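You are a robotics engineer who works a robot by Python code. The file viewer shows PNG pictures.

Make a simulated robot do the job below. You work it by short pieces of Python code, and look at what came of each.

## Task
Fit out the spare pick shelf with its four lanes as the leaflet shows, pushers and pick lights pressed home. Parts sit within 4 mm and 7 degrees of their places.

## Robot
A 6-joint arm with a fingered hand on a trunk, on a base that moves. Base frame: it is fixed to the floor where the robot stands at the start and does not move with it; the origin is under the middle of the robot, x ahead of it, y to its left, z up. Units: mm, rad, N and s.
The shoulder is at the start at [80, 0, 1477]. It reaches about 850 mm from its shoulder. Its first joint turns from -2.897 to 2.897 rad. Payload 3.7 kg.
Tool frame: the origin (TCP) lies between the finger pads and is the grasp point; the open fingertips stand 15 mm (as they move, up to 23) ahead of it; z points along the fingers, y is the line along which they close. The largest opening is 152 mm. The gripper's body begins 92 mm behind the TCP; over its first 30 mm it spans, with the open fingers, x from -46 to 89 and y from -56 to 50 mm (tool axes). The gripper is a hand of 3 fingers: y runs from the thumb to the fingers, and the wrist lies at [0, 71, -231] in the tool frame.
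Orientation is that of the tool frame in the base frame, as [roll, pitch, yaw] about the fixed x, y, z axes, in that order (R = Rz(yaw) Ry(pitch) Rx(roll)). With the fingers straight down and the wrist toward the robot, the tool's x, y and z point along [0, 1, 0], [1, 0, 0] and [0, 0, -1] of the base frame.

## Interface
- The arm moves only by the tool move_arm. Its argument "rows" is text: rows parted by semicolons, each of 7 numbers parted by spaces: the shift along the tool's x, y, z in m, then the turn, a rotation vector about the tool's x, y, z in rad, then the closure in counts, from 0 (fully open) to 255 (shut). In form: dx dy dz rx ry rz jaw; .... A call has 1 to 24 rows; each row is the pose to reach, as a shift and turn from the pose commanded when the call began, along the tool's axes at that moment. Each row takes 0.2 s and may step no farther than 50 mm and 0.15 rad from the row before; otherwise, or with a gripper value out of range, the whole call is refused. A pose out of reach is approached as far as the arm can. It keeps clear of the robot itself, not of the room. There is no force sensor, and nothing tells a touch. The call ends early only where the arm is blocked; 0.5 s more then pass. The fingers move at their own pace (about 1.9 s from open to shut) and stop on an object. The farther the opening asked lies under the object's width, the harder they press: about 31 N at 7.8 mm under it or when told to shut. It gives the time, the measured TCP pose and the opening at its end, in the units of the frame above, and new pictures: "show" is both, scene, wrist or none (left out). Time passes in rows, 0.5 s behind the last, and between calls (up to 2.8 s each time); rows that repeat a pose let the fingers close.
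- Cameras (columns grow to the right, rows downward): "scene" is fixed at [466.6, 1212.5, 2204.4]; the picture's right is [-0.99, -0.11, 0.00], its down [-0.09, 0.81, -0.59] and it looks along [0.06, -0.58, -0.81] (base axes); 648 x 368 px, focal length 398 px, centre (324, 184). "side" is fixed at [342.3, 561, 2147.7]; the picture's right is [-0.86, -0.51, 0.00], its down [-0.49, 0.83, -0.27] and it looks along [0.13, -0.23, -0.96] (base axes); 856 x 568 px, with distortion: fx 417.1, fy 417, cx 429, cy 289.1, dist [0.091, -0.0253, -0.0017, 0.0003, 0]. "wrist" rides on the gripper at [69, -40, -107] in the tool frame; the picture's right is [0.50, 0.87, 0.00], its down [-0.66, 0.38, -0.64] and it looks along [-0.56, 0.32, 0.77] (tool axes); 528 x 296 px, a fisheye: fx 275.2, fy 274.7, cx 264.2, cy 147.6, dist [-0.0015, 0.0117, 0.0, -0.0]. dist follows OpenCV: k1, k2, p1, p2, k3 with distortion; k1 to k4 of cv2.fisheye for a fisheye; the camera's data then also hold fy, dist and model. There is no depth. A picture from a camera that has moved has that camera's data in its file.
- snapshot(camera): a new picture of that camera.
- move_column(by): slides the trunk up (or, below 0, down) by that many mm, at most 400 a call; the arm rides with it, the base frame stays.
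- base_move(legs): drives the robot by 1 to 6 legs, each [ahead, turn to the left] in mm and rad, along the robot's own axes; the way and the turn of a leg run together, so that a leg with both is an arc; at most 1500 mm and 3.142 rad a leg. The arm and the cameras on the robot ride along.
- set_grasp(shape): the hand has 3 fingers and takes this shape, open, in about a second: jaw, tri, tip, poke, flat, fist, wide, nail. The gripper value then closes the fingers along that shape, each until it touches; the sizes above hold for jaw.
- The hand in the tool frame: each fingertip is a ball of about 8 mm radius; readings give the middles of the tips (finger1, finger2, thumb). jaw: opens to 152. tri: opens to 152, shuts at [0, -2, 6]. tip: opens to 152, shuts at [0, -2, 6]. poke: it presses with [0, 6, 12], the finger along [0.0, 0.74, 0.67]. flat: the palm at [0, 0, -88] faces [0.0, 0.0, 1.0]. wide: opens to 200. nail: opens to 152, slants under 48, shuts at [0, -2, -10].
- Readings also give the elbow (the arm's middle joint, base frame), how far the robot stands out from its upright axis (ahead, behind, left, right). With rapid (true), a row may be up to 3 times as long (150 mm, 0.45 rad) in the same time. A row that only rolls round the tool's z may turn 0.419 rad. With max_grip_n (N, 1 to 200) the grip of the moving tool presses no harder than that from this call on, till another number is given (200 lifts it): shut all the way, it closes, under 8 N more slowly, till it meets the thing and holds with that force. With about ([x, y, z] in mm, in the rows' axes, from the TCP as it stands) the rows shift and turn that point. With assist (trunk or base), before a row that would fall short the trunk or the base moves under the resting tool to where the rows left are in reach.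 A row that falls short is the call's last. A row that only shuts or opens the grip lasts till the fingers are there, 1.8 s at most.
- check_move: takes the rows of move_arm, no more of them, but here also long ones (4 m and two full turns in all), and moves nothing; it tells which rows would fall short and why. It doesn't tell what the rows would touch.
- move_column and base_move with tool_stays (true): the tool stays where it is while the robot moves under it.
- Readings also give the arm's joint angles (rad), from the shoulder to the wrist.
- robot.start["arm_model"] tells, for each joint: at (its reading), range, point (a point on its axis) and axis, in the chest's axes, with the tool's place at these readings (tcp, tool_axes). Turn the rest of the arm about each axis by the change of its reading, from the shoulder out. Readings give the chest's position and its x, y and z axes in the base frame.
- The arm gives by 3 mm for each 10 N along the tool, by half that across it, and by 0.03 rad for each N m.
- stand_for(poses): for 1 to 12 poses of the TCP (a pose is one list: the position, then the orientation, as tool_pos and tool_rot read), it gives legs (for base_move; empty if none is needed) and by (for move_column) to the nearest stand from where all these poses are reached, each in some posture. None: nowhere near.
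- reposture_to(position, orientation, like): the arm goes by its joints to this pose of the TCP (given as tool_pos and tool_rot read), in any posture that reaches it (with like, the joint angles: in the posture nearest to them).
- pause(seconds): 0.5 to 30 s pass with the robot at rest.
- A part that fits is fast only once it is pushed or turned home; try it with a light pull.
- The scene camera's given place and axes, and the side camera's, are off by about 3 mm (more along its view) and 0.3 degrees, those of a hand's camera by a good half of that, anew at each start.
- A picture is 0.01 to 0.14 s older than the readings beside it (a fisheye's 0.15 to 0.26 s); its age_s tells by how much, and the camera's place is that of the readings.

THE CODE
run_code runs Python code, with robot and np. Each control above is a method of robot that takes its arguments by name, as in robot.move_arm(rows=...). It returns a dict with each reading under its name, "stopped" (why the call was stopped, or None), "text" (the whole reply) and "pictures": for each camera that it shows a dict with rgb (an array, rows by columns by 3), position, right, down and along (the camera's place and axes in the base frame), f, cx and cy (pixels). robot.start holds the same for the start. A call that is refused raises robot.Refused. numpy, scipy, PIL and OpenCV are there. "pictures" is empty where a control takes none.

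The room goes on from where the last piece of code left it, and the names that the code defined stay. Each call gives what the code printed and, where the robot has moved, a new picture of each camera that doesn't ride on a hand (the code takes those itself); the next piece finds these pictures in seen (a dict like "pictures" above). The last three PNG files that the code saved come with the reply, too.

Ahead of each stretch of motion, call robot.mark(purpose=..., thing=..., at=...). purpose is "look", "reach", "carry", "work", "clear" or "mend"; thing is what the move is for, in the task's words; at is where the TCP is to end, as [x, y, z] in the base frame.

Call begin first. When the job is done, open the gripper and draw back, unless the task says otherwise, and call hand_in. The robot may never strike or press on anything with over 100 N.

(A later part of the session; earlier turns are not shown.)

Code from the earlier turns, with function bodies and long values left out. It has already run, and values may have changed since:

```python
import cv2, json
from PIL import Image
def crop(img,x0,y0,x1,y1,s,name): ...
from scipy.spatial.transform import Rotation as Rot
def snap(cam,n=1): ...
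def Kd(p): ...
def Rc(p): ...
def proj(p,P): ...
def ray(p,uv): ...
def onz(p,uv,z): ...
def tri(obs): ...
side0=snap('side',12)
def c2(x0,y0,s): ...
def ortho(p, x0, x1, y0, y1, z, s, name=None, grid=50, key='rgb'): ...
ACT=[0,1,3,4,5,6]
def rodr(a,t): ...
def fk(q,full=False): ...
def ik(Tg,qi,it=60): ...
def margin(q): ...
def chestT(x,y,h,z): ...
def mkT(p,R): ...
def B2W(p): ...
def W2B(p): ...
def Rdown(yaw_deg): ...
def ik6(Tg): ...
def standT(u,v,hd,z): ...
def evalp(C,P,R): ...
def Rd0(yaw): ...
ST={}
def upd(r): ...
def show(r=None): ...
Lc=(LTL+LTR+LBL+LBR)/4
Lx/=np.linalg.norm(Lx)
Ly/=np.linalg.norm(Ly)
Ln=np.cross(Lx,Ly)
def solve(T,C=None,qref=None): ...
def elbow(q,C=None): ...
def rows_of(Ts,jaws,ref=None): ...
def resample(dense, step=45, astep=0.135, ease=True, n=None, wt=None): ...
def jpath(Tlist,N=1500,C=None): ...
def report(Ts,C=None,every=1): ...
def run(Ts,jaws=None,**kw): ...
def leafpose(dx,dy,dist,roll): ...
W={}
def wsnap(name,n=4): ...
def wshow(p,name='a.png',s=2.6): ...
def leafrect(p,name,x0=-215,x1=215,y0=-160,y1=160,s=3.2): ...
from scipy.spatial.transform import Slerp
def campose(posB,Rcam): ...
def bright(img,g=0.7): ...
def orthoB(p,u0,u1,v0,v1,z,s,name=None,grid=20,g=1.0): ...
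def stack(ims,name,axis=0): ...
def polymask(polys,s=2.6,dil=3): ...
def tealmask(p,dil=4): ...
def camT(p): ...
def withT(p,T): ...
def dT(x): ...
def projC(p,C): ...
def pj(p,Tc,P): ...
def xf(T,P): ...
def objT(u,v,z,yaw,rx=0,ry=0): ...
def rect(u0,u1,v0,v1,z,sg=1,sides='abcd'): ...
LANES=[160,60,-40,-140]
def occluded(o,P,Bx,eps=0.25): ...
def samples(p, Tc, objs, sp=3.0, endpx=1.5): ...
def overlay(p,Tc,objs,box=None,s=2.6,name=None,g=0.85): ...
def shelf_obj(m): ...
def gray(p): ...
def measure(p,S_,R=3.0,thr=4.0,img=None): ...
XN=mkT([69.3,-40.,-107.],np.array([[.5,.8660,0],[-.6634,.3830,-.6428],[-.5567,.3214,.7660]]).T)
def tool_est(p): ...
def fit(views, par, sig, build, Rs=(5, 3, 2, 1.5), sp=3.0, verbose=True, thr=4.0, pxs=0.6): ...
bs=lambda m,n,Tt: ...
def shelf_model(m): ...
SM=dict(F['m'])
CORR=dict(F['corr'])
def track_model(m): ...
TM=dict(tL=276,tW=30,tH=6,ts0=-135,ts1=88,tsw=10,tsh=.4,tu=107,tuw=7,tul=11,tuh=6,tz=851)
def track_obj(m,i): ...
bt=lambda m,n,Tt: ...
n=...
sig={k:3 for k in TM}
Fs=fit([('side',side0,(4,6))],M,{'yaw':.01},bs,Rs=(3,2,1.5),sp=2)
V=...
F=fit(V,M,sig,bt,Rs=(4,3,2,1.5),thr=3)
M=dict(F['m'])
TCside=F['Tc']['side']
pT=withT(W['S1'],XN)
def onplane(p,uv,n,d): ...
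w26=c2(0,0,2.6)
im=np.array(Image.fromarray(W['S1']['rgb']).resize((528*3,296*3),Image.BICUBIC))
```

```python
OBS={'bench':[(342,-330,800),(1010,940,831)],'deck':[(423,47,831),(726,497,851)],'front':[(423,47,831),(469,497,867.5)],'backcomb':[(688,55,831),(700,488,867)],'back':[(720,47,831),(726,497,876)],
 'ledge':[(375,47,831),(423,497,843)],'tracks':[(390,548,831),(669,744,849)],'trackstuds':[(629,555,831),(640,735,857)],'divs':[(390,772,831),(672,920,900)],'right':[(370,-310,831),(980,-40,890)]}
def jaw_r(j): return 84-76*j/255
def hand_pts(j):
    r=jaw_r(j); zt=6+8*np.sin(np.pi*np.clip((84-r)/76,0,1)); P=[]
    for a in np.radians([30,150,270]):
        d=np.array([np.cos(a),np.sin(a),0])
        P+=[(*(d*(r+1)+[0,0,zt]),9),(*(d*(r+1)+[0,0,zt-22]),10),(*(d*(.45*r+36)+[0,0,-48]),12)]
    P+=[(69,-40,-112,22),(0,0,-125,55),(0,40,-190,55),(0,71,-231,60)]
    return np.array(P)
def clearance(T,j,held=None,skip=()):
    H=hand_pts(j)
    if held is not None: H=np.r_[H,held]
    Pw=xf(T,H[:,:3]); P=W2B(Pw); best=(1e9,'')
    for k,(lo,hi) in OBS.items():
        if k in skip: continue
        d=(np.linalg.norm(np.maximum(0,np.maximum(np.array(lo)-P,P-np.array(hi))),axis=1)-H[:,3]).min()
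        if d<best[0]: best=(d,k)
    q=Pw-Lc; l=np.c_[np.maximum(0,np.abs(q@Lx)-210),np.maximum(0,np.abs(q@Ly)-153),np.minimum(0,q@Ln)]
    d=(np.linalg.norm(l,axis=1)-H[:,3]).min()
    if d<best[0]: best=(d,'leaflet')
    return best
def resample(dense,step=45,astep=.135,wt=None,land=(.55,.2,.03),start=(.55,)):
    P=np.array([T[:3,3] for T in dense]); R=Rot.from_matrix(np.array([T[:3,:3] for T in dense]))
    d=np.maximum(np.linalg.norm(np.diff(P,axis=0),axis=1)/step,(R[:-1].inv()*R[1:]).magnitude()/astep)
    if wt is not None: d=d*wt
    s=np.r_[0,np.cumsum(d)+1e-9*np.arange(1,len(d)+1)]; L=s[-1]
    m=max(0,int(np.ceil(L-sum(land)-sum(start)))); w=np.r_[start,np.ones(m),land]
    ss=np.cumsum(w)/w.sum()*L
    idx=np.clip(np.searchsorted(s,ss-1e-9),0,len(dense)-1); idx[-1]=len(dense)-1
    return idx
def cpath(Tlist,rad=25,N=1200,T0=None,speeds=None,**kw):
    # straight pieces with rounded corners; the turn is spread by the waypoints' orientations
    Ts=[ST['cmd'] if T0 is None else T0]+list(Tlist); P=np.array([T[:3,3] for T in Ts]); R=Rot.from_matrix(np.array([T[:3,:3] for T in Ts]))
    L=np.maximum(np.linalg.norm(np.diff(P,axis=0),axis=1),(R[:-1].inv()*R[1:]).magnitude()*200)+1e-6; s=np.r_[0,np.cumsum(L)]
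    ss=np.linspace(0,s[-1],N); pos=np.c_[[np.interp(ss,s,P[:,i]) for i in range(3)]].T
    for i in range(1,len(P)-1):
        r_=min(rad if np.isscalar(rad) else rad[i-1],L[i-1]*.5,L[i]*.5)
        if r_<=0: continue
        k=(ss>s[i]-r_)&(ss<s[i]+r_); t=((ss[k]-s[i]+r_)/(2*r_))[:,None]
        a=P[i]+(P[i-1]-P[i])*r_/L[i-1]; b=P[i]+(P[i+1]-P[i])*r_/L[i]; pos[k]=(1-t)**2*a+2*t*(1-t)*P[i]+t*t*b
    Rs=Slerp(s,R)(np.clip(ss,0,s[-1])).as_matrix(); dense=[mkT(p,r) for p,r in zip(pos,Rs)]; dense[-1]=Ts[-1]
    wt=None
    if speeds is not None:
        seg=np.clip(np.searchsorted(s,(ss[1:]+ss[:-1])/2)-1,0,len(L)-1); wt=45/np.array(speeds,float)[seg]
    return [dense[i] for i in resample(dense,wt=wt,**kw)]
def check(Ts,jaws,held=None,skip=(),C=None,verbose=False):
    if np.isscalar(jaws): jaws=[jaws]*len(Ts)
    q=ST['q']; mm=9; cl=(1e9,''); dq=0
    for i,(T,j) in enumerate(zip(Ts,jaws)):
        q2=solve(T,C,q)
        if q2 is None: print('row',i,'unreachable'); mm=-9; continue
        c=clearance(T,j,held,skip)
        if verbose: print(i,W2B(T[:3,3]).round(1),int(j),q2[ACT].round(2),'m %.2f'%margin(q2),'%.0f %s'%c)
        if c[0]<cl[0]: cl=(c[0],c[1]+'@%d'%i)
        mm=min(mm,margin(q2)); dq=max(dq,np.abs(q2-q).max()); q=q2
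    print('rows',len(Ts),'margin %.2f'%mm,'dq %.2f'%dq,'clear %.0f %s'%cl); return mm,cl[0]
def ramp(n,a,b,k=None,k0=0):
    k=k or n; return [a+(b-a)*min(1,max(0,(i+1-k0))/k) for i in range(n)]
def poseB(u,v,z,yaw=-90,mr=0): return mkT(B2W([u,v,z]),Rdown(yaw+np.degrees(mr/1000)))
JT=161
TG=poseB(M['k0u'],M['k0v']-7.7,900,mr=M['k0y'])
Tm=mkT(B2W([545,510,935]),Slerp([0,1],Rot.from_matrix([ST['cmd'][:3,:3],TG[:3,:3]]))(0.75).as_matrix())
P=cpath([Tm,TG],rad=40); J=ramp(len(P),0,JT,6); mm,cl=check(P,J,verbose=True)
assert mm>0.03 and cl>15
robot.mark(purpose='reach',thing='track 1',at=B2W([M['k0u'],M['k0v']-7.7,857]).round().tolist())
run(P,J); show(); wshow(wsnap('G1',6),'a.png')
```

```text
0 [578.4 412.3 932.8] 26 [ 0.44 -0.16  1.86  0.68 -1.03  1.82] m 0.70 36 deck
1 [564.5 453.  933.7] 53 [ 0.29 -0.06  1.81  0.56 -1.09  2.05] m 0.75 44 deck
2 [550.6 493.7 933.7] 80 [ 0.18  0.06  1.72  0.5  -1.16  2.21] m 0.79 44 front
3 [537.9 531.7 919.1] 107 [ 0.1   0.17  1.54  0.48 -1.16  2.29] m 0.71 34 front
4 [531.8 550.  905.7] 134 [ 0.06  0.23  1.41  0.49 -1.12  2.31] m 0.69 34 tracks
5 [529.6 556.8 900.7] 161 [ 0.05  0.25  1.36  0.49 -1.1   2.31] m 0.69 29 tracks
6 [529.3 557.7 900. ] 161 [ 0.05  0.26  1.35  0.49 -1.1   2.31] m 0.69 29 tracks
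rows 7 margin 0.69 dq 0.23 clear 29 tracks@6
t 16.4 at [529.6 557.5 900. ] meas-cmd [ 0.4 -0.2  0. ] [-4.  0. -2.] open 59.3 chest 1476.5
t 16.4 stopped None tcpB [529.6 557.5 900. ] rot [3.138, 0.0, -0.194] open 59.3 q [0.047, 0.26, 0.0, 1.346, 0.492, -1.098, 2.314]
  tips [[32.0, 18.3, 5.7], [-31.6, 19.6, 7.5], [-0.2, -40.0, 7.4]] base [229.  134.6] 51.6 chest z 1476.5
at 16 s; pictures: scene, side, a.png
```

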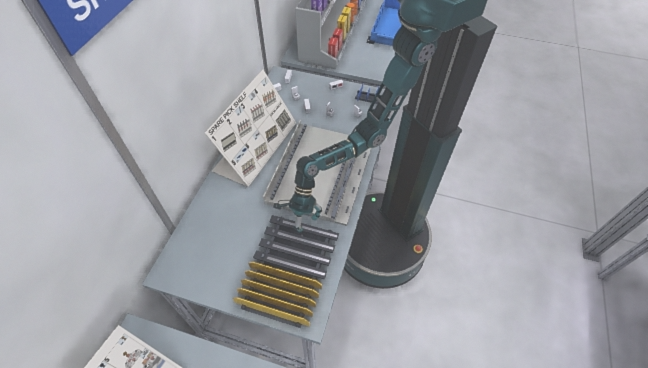

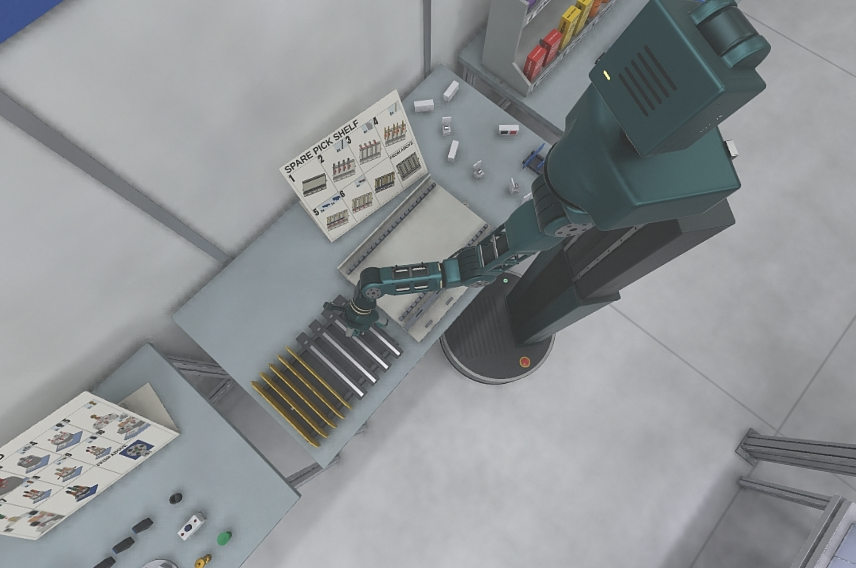

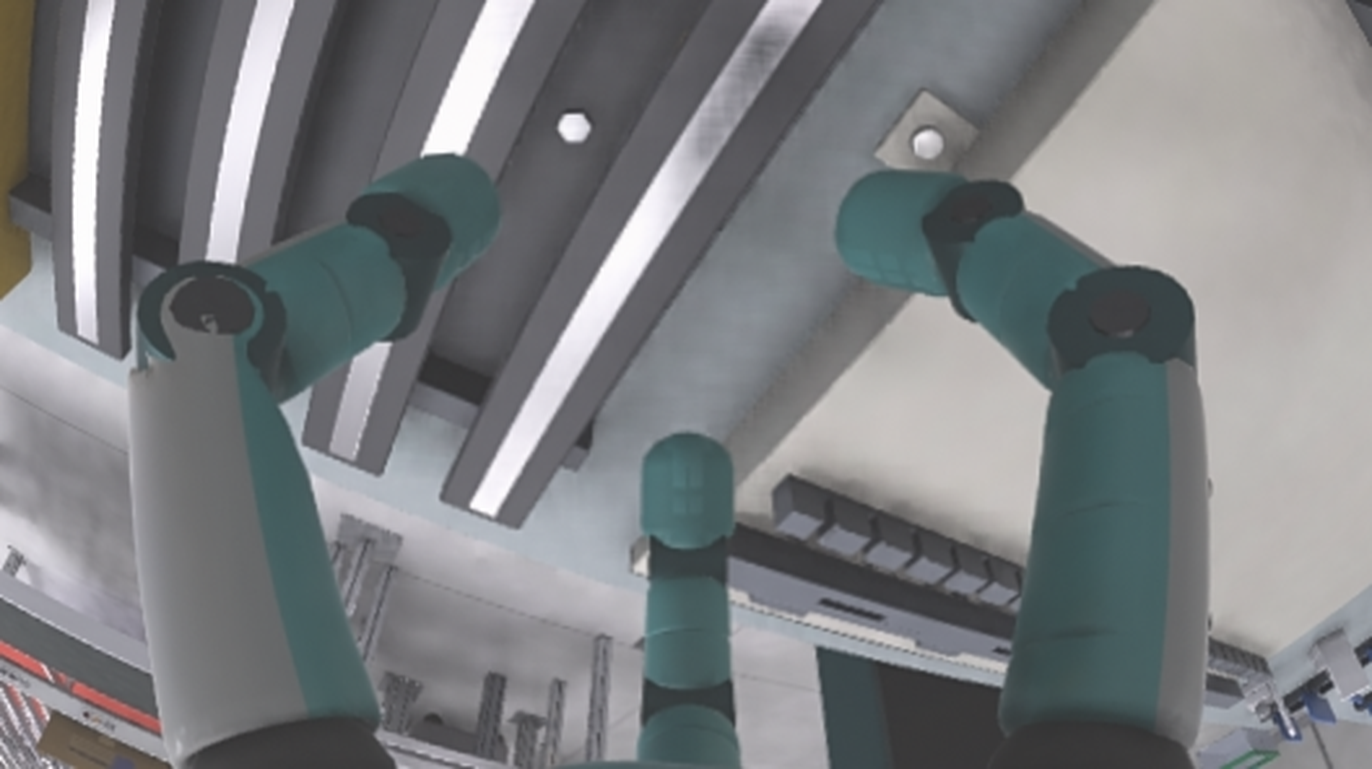

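```python
MPROX=polymask([[(108,375),(115,290),(150,262),(240,258),(290,310),(285,400),(340,600),(385,715),(400,769),(160,769),(125,620)],
 [(1045,310),(1090,265),(1230,262),(1268,300),(1265,400),(1240,650),(1210,769),(985,769),(1000,705),(1040,420)],[(640,690),(740,690),(742,760),(830,769),(550,769),(636,760)]],dil=2)
def handmask(p,extra=0):
    m=MPROX.astype(np.uint8).copy(); q=withT(p,XN)
    for t in p['r']['fingertips']:
        t=np.array(t); r=np.hypot(t[0],t[1]); d=np.array([t[0],t[1],0])/max(r,1e-6)
        a=np.radians([30,150,270]); d=min([np.array([np.cos(k),np.sin(k),0]) for k in a],key=lambda e:-e@d)
        ch=[t+d*1.5,t+d*1.5+[0,0,-22],d*(56+r*.17)+[0,0,-49]]
        for A,B_ in zip(ch[:-1],ch[1:]):
            for f in np.linspace(0,1,8):
                c=A+(B_-A)*f; uv=proj(q,c)[0]; rad=(11+extra)/np.linalg.norm(c-XN[:3,3])*275*1.05
                cv2.circle(m,tuple(uv.round().astype(int)),int(rad+2),1,-1)
    return (m>0)|tealmask(p,3)
def track_model(m):
    L=m['tL']/2;w=m['tW']/2;h=m['tH']
    E=rect(-L,L,-w,w,0,0,'ab')+rect(-100,95,-w,w,0,1,'cd')+rect(-L,L,-w,w,-h,-1)+rect(m['ts0'],m['ts1'],-m['tsw']/2,m['tsw']/2,m['tsh'],1)
    E+=rect(-L,-112,-w,w,0,0,'cd')+rect(108,L,-w,w,0,0,'cd')
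    a,b,c=m['tu']-m['tuw']/2,m['tu']+m['tuw']/2,m['tul']/2
    E+=rect(a,b,-c,c,m['tuh'],1)
    return np.array(E,float),np.array([[(-L,-w,-h),(L,w,0)],[(a,-c,0),(b,c,m['tuh'])]],float)
W['G1']['mask']=handmask(W['G1'])
M['tW']=30
sig={k:2 for k in TM}; sig.update({k:1 for k in('u','v','z')}); sig['yaw']=2; sig['tsh']=.3; sig['tH']=.5
sig.update({'he%d'%i:(1.5 if i<3 else 3) for i in range(6)}); M.update({'he%d'%i:0 for i in range(6)})
V=[('G1',W['G1'],(.5,1.5)),('S2c',W['S2c'],(.5,1.5)),('S1',W['S1'],(3,8),CORR['S1']),('S2',W['S2'],(3,8),CORR['S2']),('via',W['via'],(3,8),CORR['via']),('side',side0,(4,6),CORR['side'])]
F=fit(V,M,sig,bt,Rs=(4,3,2,1.5),thr=3)
overlay(W['G1'],F['Tc']['G1'],bt(F['m'],n,None),name='a.png',g=.7)
X,e=tri([(withT(W['G1'],F['Tc']['G1']),w26(574,127)),(withT(W['via'],F['Tc']['via']),w26(394,456))]); print('bolt',W2B(X),e)
crop(bright(W['G1']['rgb'],.55),0,0,360,215,4,'b.png')
```

```text
tL=276.95(0.43) tW=31.00(0.11) tH=6.56(0.25) ts0=-134.86(0.37) ts1=87.74(0.30) tsw=9.94(0.09) tsh=0.46(0.10) tu=104.71(0.44) tuw=7.24(0.45) tul=11.24(0.55) tuh=8.98(0.72) tz=847.00(0.70) k0u=529.49(0.62) k0v=565.51(0.61) k0y=-2.04(1.07) k1u=529.59(0.63) k1v=619.43(0.62) k1y=-1.79(1.12) k2u=529.70(0.66) k2v=673.43(0.63) k2y=-1.41(1.29) k3u=529.83(0.67) k3v=727.50(0.66) k3y=-1.42(1.35) u=579.17(0.61) v=271.72(0.62) z=850.64(0.68) yaw=-0.96(1.03) he0=-0.02(0.69) he1=-0.11(0.66) he2=0.44(0.70) he3=-0.27(1.17) he4=0.24(1.12) he5=-1.24(1.26)
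   G1 n 1386 med 0.17 corr [-0.3 -0.   0.2  1.4 -0.7  1. ]
   S2c n 1156 med 0.09 corr [ 0.2 -0.  -0.2 -1.2  0.1 -1.1]
   S1 n 708 med 0.08 corr [ 1.7  1.   2.3  3.5 13.3 -9.1]
   S2 n 1155 med 0.09 corr [ 0.7  1.4  0.2 -8.8 -3.8  3.1]
   via n 963 med 0.13 corr [-0.1 -0.2  0.4  2.7  1.9  1.2]
   side n 972 med 0.16 corr [ 1.4  2.1 -0.7 -1.5  0.9  0.1]
bolt [529.25000731 592.787506   825.62923446] [array([-0.4, -0. ]), array([0. , 0.3])]
at 16 s; pictures: a.png, b.png
```

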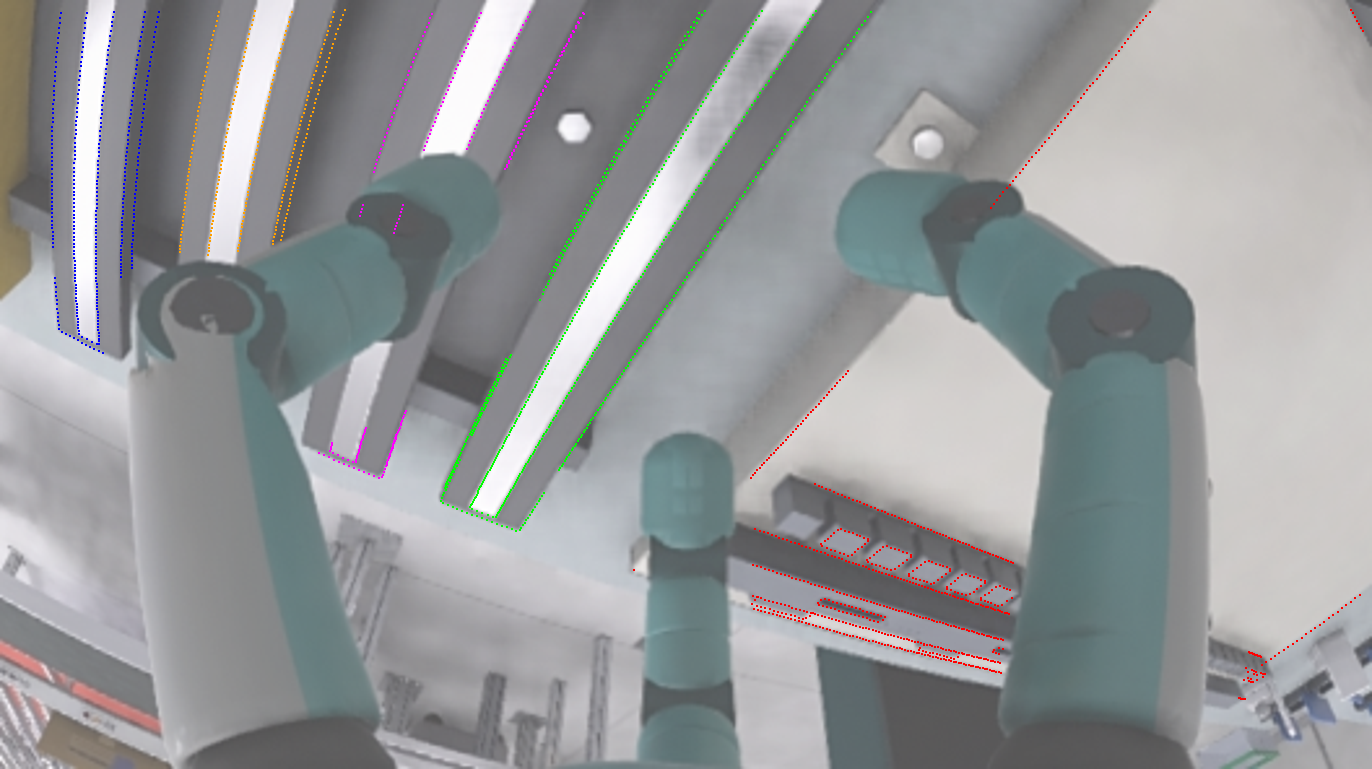

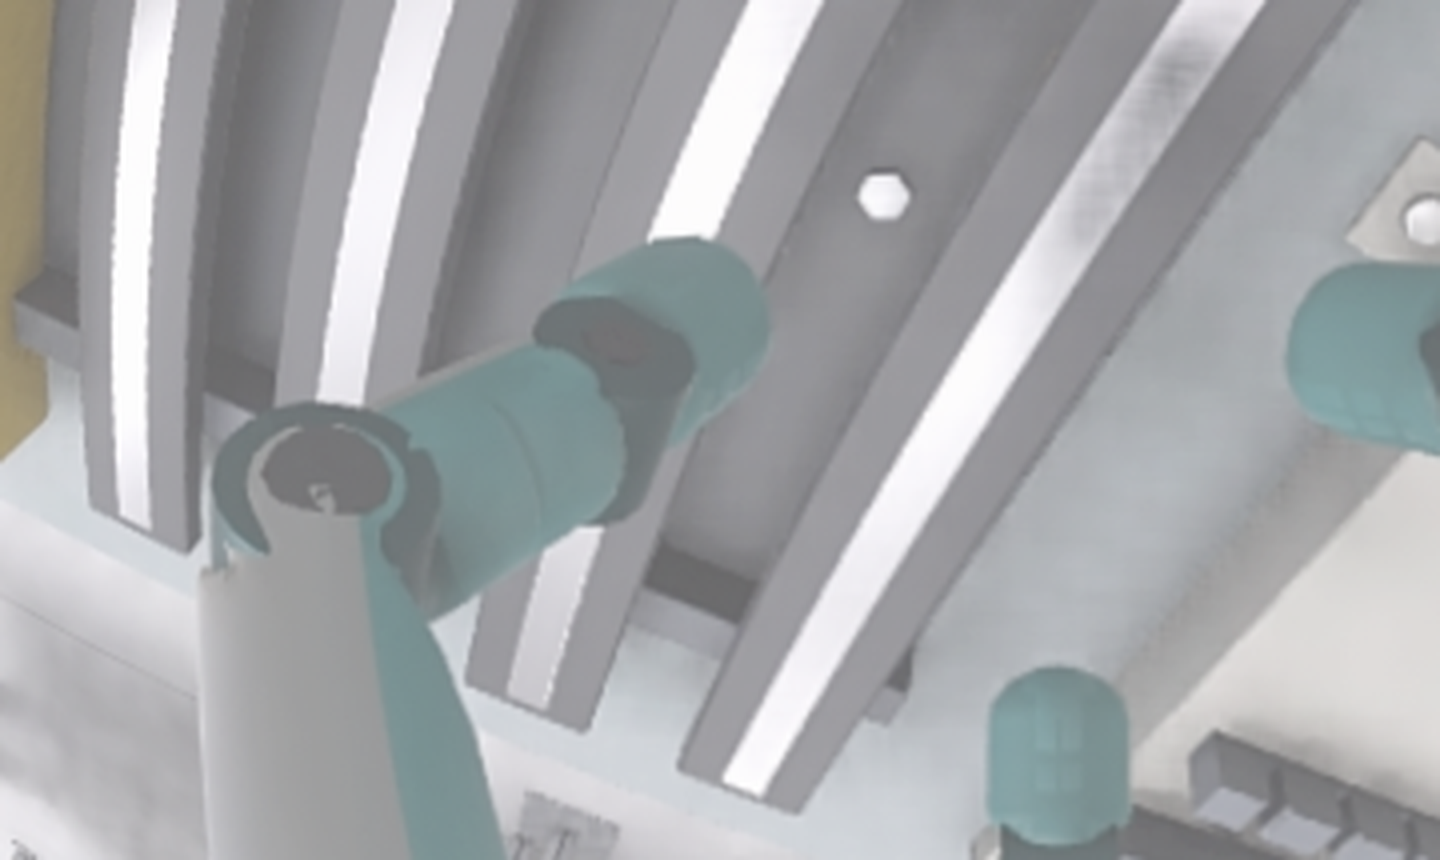

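```python
M=dict(F['m']); CORR.update(F['corr']); HE=np.array([M.pop('he%d'%i) for i in range(6)])*0.5
OBS['bench']=[(342,-330,790),(1010,940,821)]
def errB(Tt):
    return W2B(Tt[:3,3]-ST['cmd'][:3,3]).round(2),(W2B(Rot.from_matrix(Tt[:3,:3]@ST['cmd'][:3,:3].T).as_rotvec())*1000).round(1)
print('true-cmd',errB(F['Tt']['G1']))
def goal_cmd(Tgoal,Ttrue): # command that brings the true tool pose to Tgoal, given that it is now at Ttrue
    return mkT(Tgoal[:3,3]+ST['cmd'][:3,3]-Ttrue[:3,3],Tgoal[:3,:3]@Ttrue[:3,:3].T@ST['cmd'][:3,:3])
Tg=goal_cmd(poseB(M['k0u'],M['k0v']-8.4,866,mr=M['k0y']),F['Tt']['G1'])
P=cpath([Tg],step=25); JT=167
run(P,JT); show(); wshow(wsnap('G1b',6),'a.png')
```

```text
true-cmd (array([ 0.39,  0.45, -0.45]), array([-2.1,  2.1, -2.7]))
t 17.8 at [529.7 556.8 866.4] meas-cmd [ 0.6  0.1 -0.1] [-5.  2. -4.] open 51.8 chest 1476.5
t 17.8 stopped None tcpB [529.7 556.8 866.4] rot [3.139, 0.0, -0.194] open 51.8 q [0.047, 0.272, 0.0, 1.203, 0.531, -0.983, 2.238]
  tips [[29.3, 16.9, 6.3], [-28.4, 16.7, 5.6], [-0.5, -34.9, 6.3]] base [229.  134.6] 51.6 chest z 1476.5
at 18 s; pictures: scene, side, a.png
```

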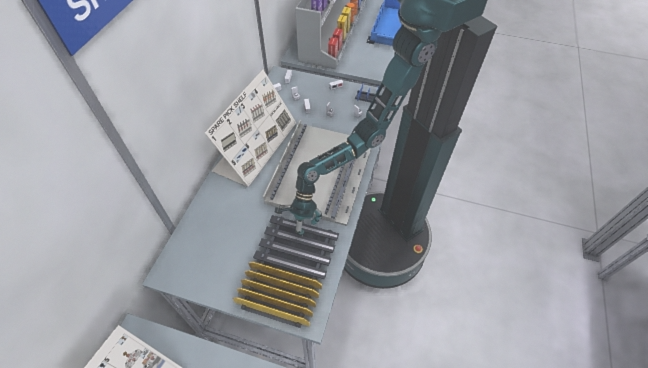

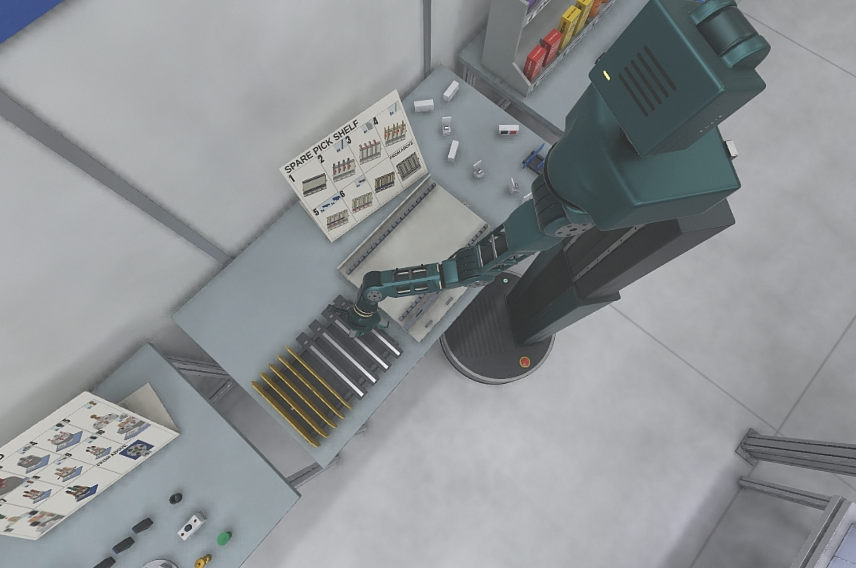

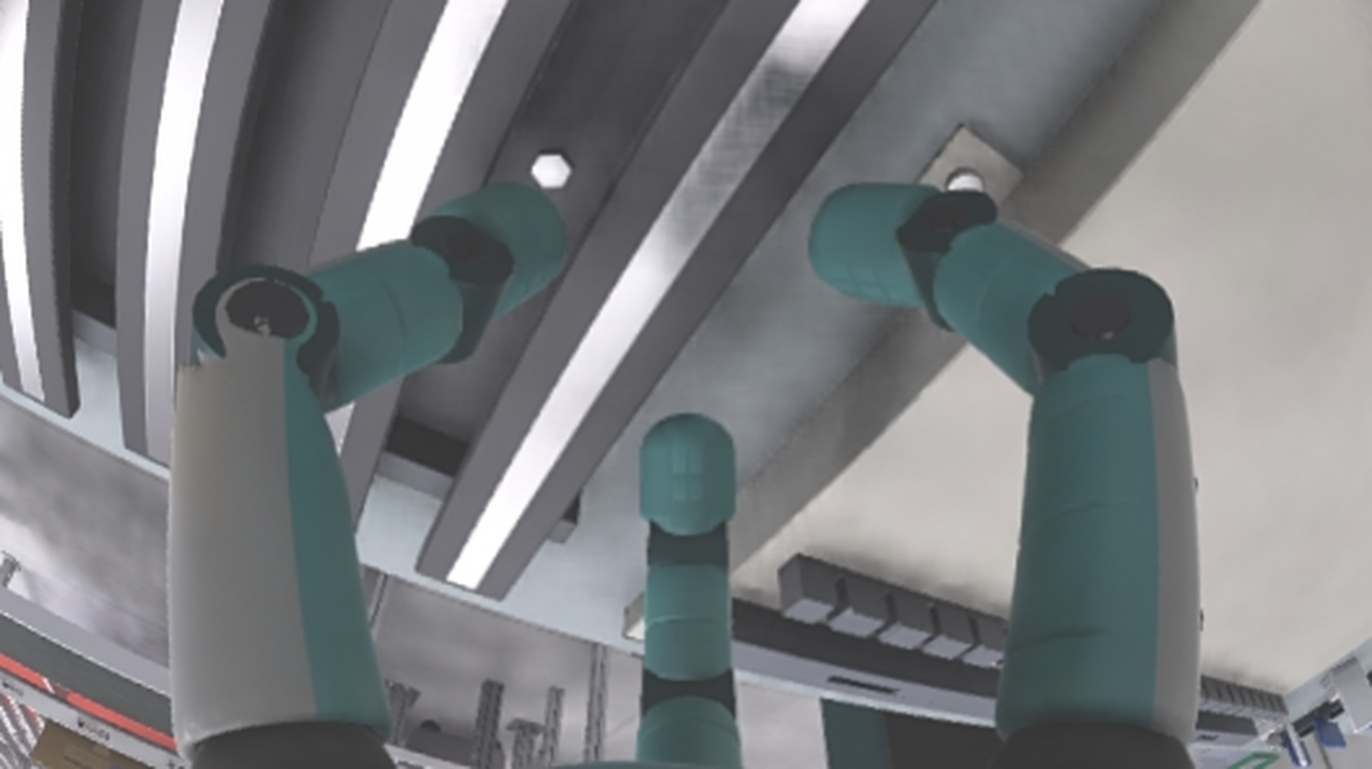

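```python
def locate(name,build,sig=None,pr=(.5,1.5),Rs=(3,2,1.5),extra=0,**kw):
    p=W[name]; p['mask']=handmask(p,extra)
    return fit([(name,p,pr)],M,sig or {'yaw':.01},build,Rs=Rs,thr=3,**kw)
F=locate('G1b',bt); Tt=F['Tt']['G1b']; print(errB(Tt))
Tg=goal_cmd(poseB(M['k0u'],M['k0v']-8.2,849,mr=M['k0y']),Tt)
run(cpath([Tg],step=14,land=(.4,)),JT)
robot.mark(purpose='reach',thing='track 1',at=Tg[:3,3].round().tolist())
run([Tg],255,max_grip_n=20); show(); wshow(wsnap('G1c',4),'a.png')
```

```text
yaw=-0.96(0.01)
   G1b n 1418 med 0.19 corr [-0.5  1.1  0.1 -0.8 -0.5 -1.3]
(array([-0.4 ,  0.42,  0.3 ]), array([-5. ,  4.1, -3.6]))
t 18.9 at [530.  557.5 848.9] meas-cmd [0.2 0.6 0.2] [-8.  4. -5.] open 51.8 chest 1476.5
t 19.8 at [529.9 557.1 848.7] meas-cmd [0.  0.2 0. ] [-8.  4. -5.] open 41.0 chest 1476.5
t 19.8 stopped None tcpB [529.9 557.1 848.7] rot [3.139, 0.0, -0.194] open 41.0 q [0.051, 0.291, 0.0, 1.105, 0.562, -0.916, 2.183]
  tips [[27.5, 15.3, 6.3], [-23.9, 14.2, 7.3], [-0.4, -32.2, 7.3]] base [229.  134.6] 51.6 chest z 1476.5
at 20 s; pictures: scene, side, a.png
```

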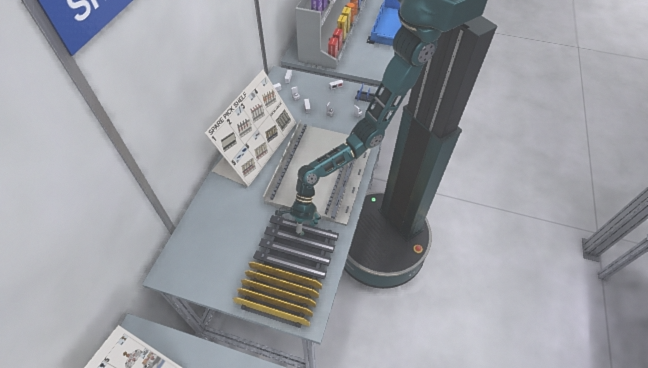

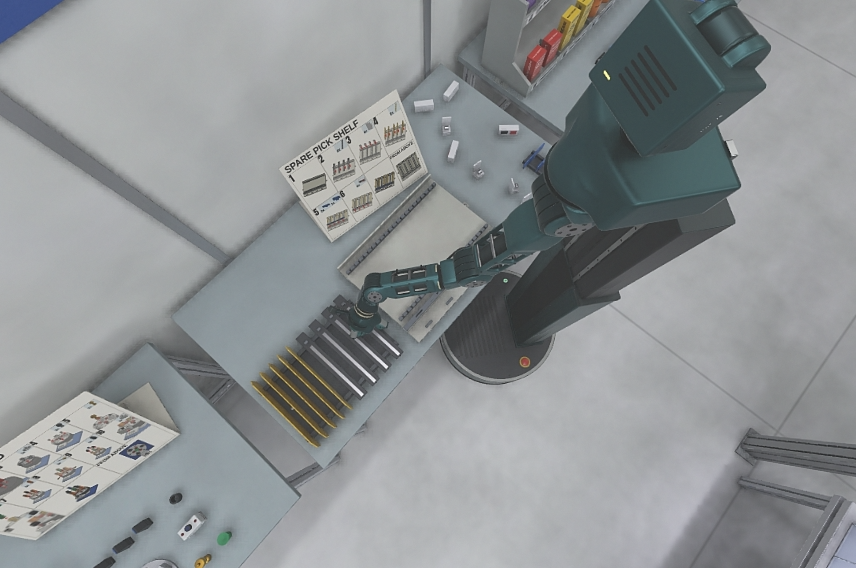

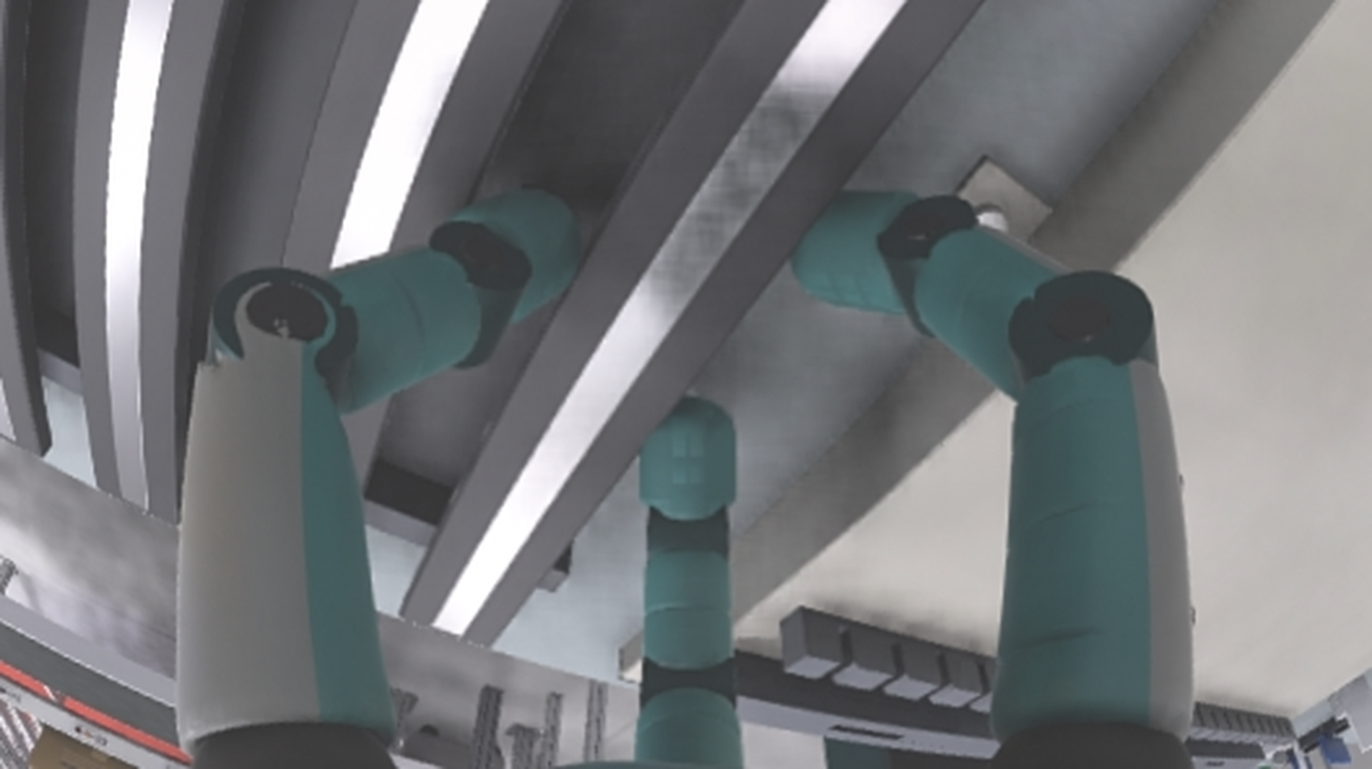

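```python
RH=np.diag([1.,-1,-1])  # part axes in the tool frame when tool y = -v
def heldT(m,pre='h'): return mkT([m[pre+'x'],m[pre+'y'],m[pre+'z']],Rot.from_rotvec(np.array([m[pre+'rx'],m[pre+'ry'],m[pre+'rz']])/1000).as_matrix()@ST.get('RH',RH))
def setheld(Tt,Tobj):
    D=np.linalg.inv(Tt)@Tobj; rv=Rot.from_matrix(D[:3,:3]@ST.get('RH',RH).T).as_rotvec()*1000
    M.update(hx=D[0,3],hy=D[1,3],hz=D[2,3],hrx=rv[0],hry=rv[1],hrz=rv[2])
RACK=[0,1,2,3]; PLACED=[]
def bth(m,n,Tt): return [shelf_obj(m),(Tt@heldT(m),*track_model(m))]+[track_obj(m,i) for i in RACK+PLACED]
F=locate('G1c',bt,dict(k0u=1,k0v=1,k0y=5)); setheld(F['Tt']['G1c'],track_obj(F['m'],0)[0]); print({k:round(M[k],1) for k in('hx','hy','hz','hrx','hry','hrz')}); RACK.remove(0)
def shelfT(du,dv,dz): return objT(M['u'],M['v'],M['z'],M['yaw'])@mkT([du,dv,dz],np.eye(3))
UC=(M['r1']+M['b0'])/2; print('centre',UC)
HT=np.array([(x,-7.8,z,r) for x in np.linspace(-132,132,12) for z,r in((5,7),(15,6))]+[(x,y,5,3) for x in np.linspace(-136,136,12) for y in(-21,5)])
def up(T,dz): T=T.copy(); T[2,3]+=dz; return T
Tpl=shelfT(UC,LANES[3],M['ch']+6)@np.linalg.inv(heldT(M)); print(W2B(Tpl[:3,3]))
Ta=up(ST['cmd'],56); Tb=up(Tpl,31); Tb[:3,3]+=B2W([-3,25,0]); Tc_=up(Tpl,20)
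P=cpath([Ta,Tb,Tc_],rad=[22,20],speeds=[25,45,25]); mm,cl=check(P,170,HT,skip=('tracks','trackstuds'),verbose=True)
```

```text
k0u=530.20(0.57) k0v=565.64(0.11) k0y=-5.66(1.29)
   G1c n 1399 med 0.17 corr [ 0.   0.3 -0.3  0.3  0.7 -1.1]
{'hx': np.float64(0.2), 'hy': np.float64(-8.9), 'hz': np.float64(2.1), 'hrx': np.float64(2.5), 'hry': np.float64(0.2), 'hrz': np.float64(2.9)}
centre 1.2344471864959843
[580.12158971 122.80521121 874.65328395]
0 [529.9 556.9 862.7] 170 [ 0.05  0.27  1.18  0.55 -0.97  2.21] m 0.79 20 bench
1 [529.9 556.6 887.3] 170 [ 0.05  0.26  1.3   0.51 -1.05  2.27] m 0.73 39 deck
2 [532.7 532.5 904.8] 170 [ 0.1   0.2   1.45  0.51 -1.16  2.28] m 0.73 36 deck
3 [537.8 488.2 904.9] 170 [ 0.2   0.12  1.56  0.55 -1.23  2.2 ] m 0.77 16 front
4 [542.9 443.9 905. ] 170 [ 0.32  0.06  1.64  0.59 -1.31  2.1 ] m 0.69 16 front
5 [548.1 399.5 905.1] 170 [ 0.45  0.01  1.7   0.63 -1.4   2.  ] m 0.61 16 front
6 [553.2 355.2 905.2] 170 [ 0.6  -0.03  1.74  0.67 -1.49  1.89] m 0.52 16 front
7 [558.3 310.9 905.3] 170 [ 0.75 -0.04  1.75  0.69 -1.59  1.77] m 0.42 17 front
8 [563.4 266.6 905.4] 170 [ 0.91 -0.03  1.75  0.7  -1.68  1.65] m 0.32 17 front
9 [568.5 222.3 905.5] 170 [ 1.06 -0.01  1.72  0.7  -1.78  1.54] m 0.23 17 front
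10 [573.6 178.  905.6] 170 [ 1.19  0.04  1.67  0.69 -1.86  1.43] m 0.14 14 back
11 [578.  140.1 902.1] 170 [ 1.3   0.09  1.59  0.67 -1.91  1.32] m 0.10 9 back
12 [579.5 127.7 896.8] 170 [ 1.33  0.11  1.55  0.66 -1.91  1.28] m 0.10 4 back
13 [580.1 123.2 894.8] 170 [ 1.34  0.11  1.53  0.66 -1.91  1.26] m 0.10 3 back
14 [580.1 122.8 894.7] 170 [ 1.35  0.12  1.53  0.66 -1.91  1.26] m 0.10 3 back
rows 15 margin 0.10 dq 0.16 clear 3 back@14
at 20 s; pictures: none, as the robot has not moved
```

```python
robot.mark(purpose='carry',thing='track 1',at=Tpl[:3,3].round().tolist())
run(P,255); show(); wsnap('H1',6)
hs=dict(hx=1,hy=1,hz=.7,hrx=15,hry=15,hrz=15)
F=locate('H1',bth,hs,Rs=(5,4,3,2,1.5)); overlay(W['H1'],F['Tc']['H1'],bth(F['m'],0,F['Tt']['H1']),name='a.png',g=.7)
def rel(F,name,goal):
    D=np.linalg.inv(goal)@F['Tt'][name]@heldT(F['m']); print('part against its place: mm',D[:3,3].round(2),'mrad',(Rot.from_matrix(D[:3,:3]).as_rotvec()*1000).round(1),' tool true-cmd',errB(F['Tt'][name])); return D
rel(F,'H1',shelfT(UC,LANES[3],M['ch']+6));
```

```text
t 23.0 at [578.4 123.1 895.3] meas-cmd [-1.8  0.3  0.6] [-5.  4. -3.] open 38.0 chest 1476.5
t 23.0 stopped None tcpB [578.4 123.1 895.3] rot [3.134, 0.004, -0.191] open 38.0 q [1.347, 0.112, 0.0, 1.534, 0.656, -1.915, 1.269]
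  tips [[10.4, 5.9, -1.7], [-10.6, 6.4, -0.2], [-0.4, -32.2, 7.3]] base [229.  134.6] 51.6 chest z 1476.5
hx=0.36(0.93) hy=-11.77(0.13) hz=1.77(0.53) hrx=-7.37(12.93) hry=-13.74(5.34) hrz=1.08(1.69)
   H1 n 788 med 0.36 corr [ 0.3 -1.7  0.5  5.5 -0.2 -1.6]
part against its place: mm [-0.89  5.32 21.05] mrad [-8.1 19.2  0.1]  tool true-cmd (array([-1.09,  2.46,  0.66]), array([ 1.7,  5.3, -1.8]))
at 23 s; pictures: scene, side, a.png
```

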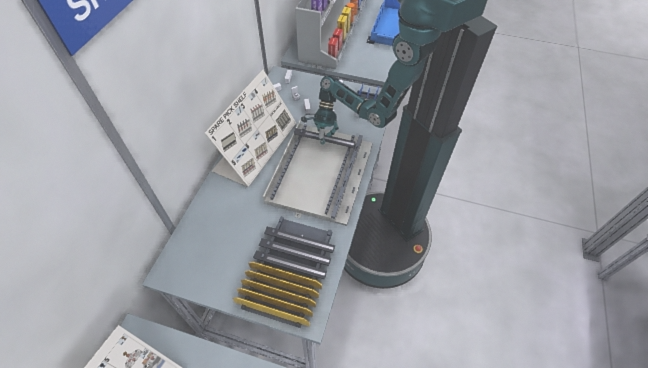

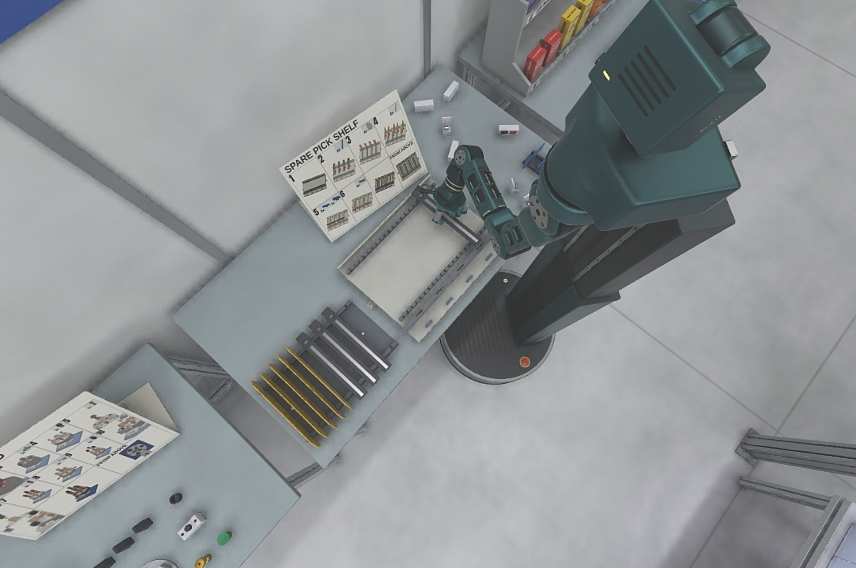

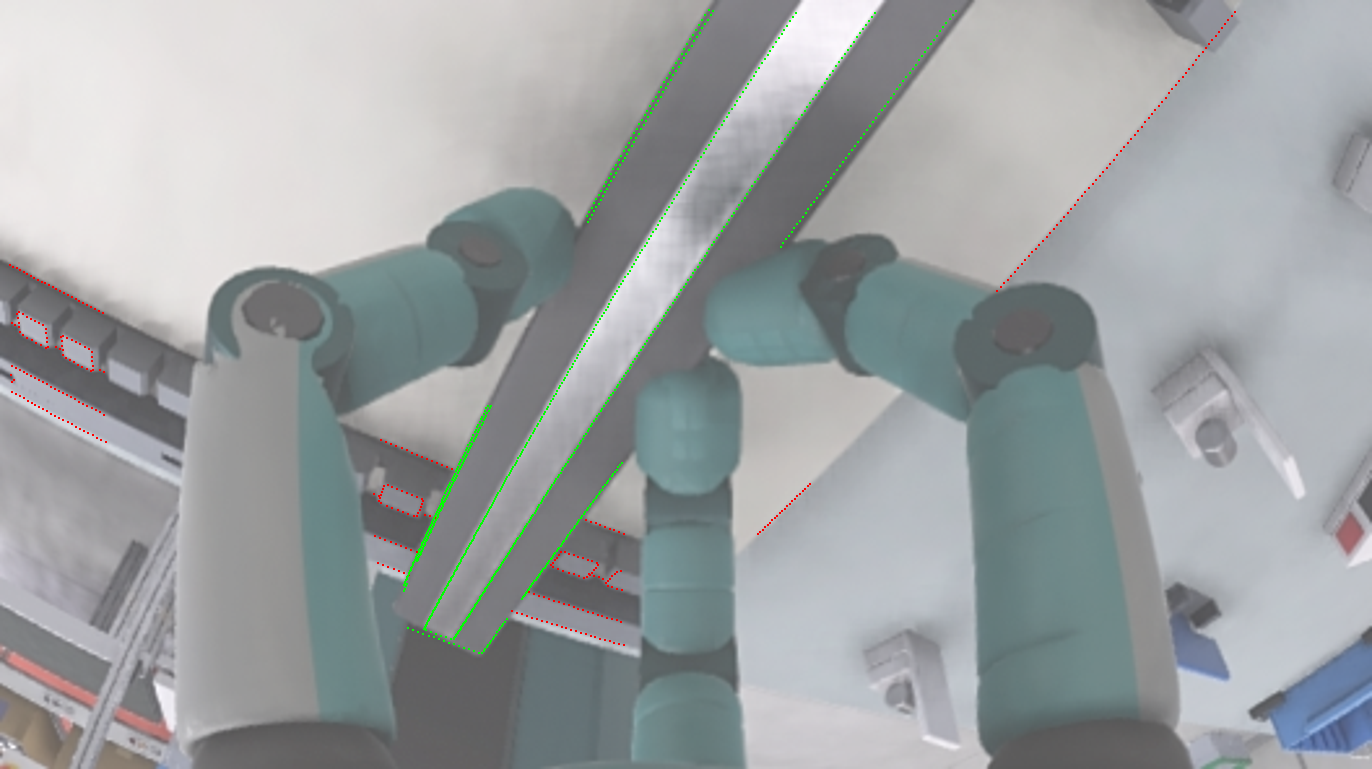

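```python
crop(bright(W['H1']['rgb'],.7),120,0,400,270,4.5,'a.png')
best=None
for rx,hy,hz in((-600,-12,4),(-400,-12,2),(400,-12,4),(600,-12,6),(-800,-12,6)):
    m=dict(M); m.update(hrx=rx,hy=hy,hz=hz)
    Fx=fit([('H1',W['H1'],(.5,1.5))],m,dict(hx=3,hy=5,hz=5,hrx=300,hry=50,hrz=50),bth,Rs=(12,10,8,6,4,3,2,1.5),thr=3)
sd=snap('side',4); crop(sd['rgb'],400,160,520,280,8,'b.png'); sn=snap('scene',4); crop(sn['rgb'],280,90,380,170,10,'c.png')
```

```text
hx=3.68(1.69) hy=-12.45(0.19) hz=-0.53(0.72) hrx=-83.74(20.10) hry=-9.54(8.27) hrz=0.60(2.07)
   H1 n 790 med 0.18 corr [ 0.3 -1.7  0.5  5.5 -0.2 -1.6]
hx=3.69(1.69) hy=-12.46(0.19) hz=-0.57(0.73) hrx=-83.20(20.13) hry=-9.31(8.30) hrz=0.57(2.06)
   H1 n 789 med 0.18 corr [ 0.3 -1.7  0.5  5.5 -0.2 -1.6]
hx=-1.42(2.86) hy=-12.38(0.32) hz=9.44(1.60) hrx=744.24(14.78) hry=-44.43(11.01) hrz=33.75(7.84)
   H1 n 593 med 0.22 corr [ 0.3 -1.8  0.5  5.5 -0.2 -1.6]
hx=-1.53(2.85) hy=-12.30(0.31) hz=9.82(1.59) hrx=741.65(14.67) hry=-44.49(10.99) hrz=33.52(7.80)
   H1 n 592 med 0.22 corr [ 0.3 -1.8  0.5  5.5 -0.2 -1.6]
hx=2.73(1.89) hy=-11.57(0.24) hz=2.66(0.90) hrx=-182.36(29.03) hry=-23.72(9.11) hrz=3.74(2.08)
   H1 n 708 med 0.17 corr [ 0.3 -1.8  0.5  5.5 -0.2 -1.6]
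at 23 s; pictures: a.png, b.png, c.png
```

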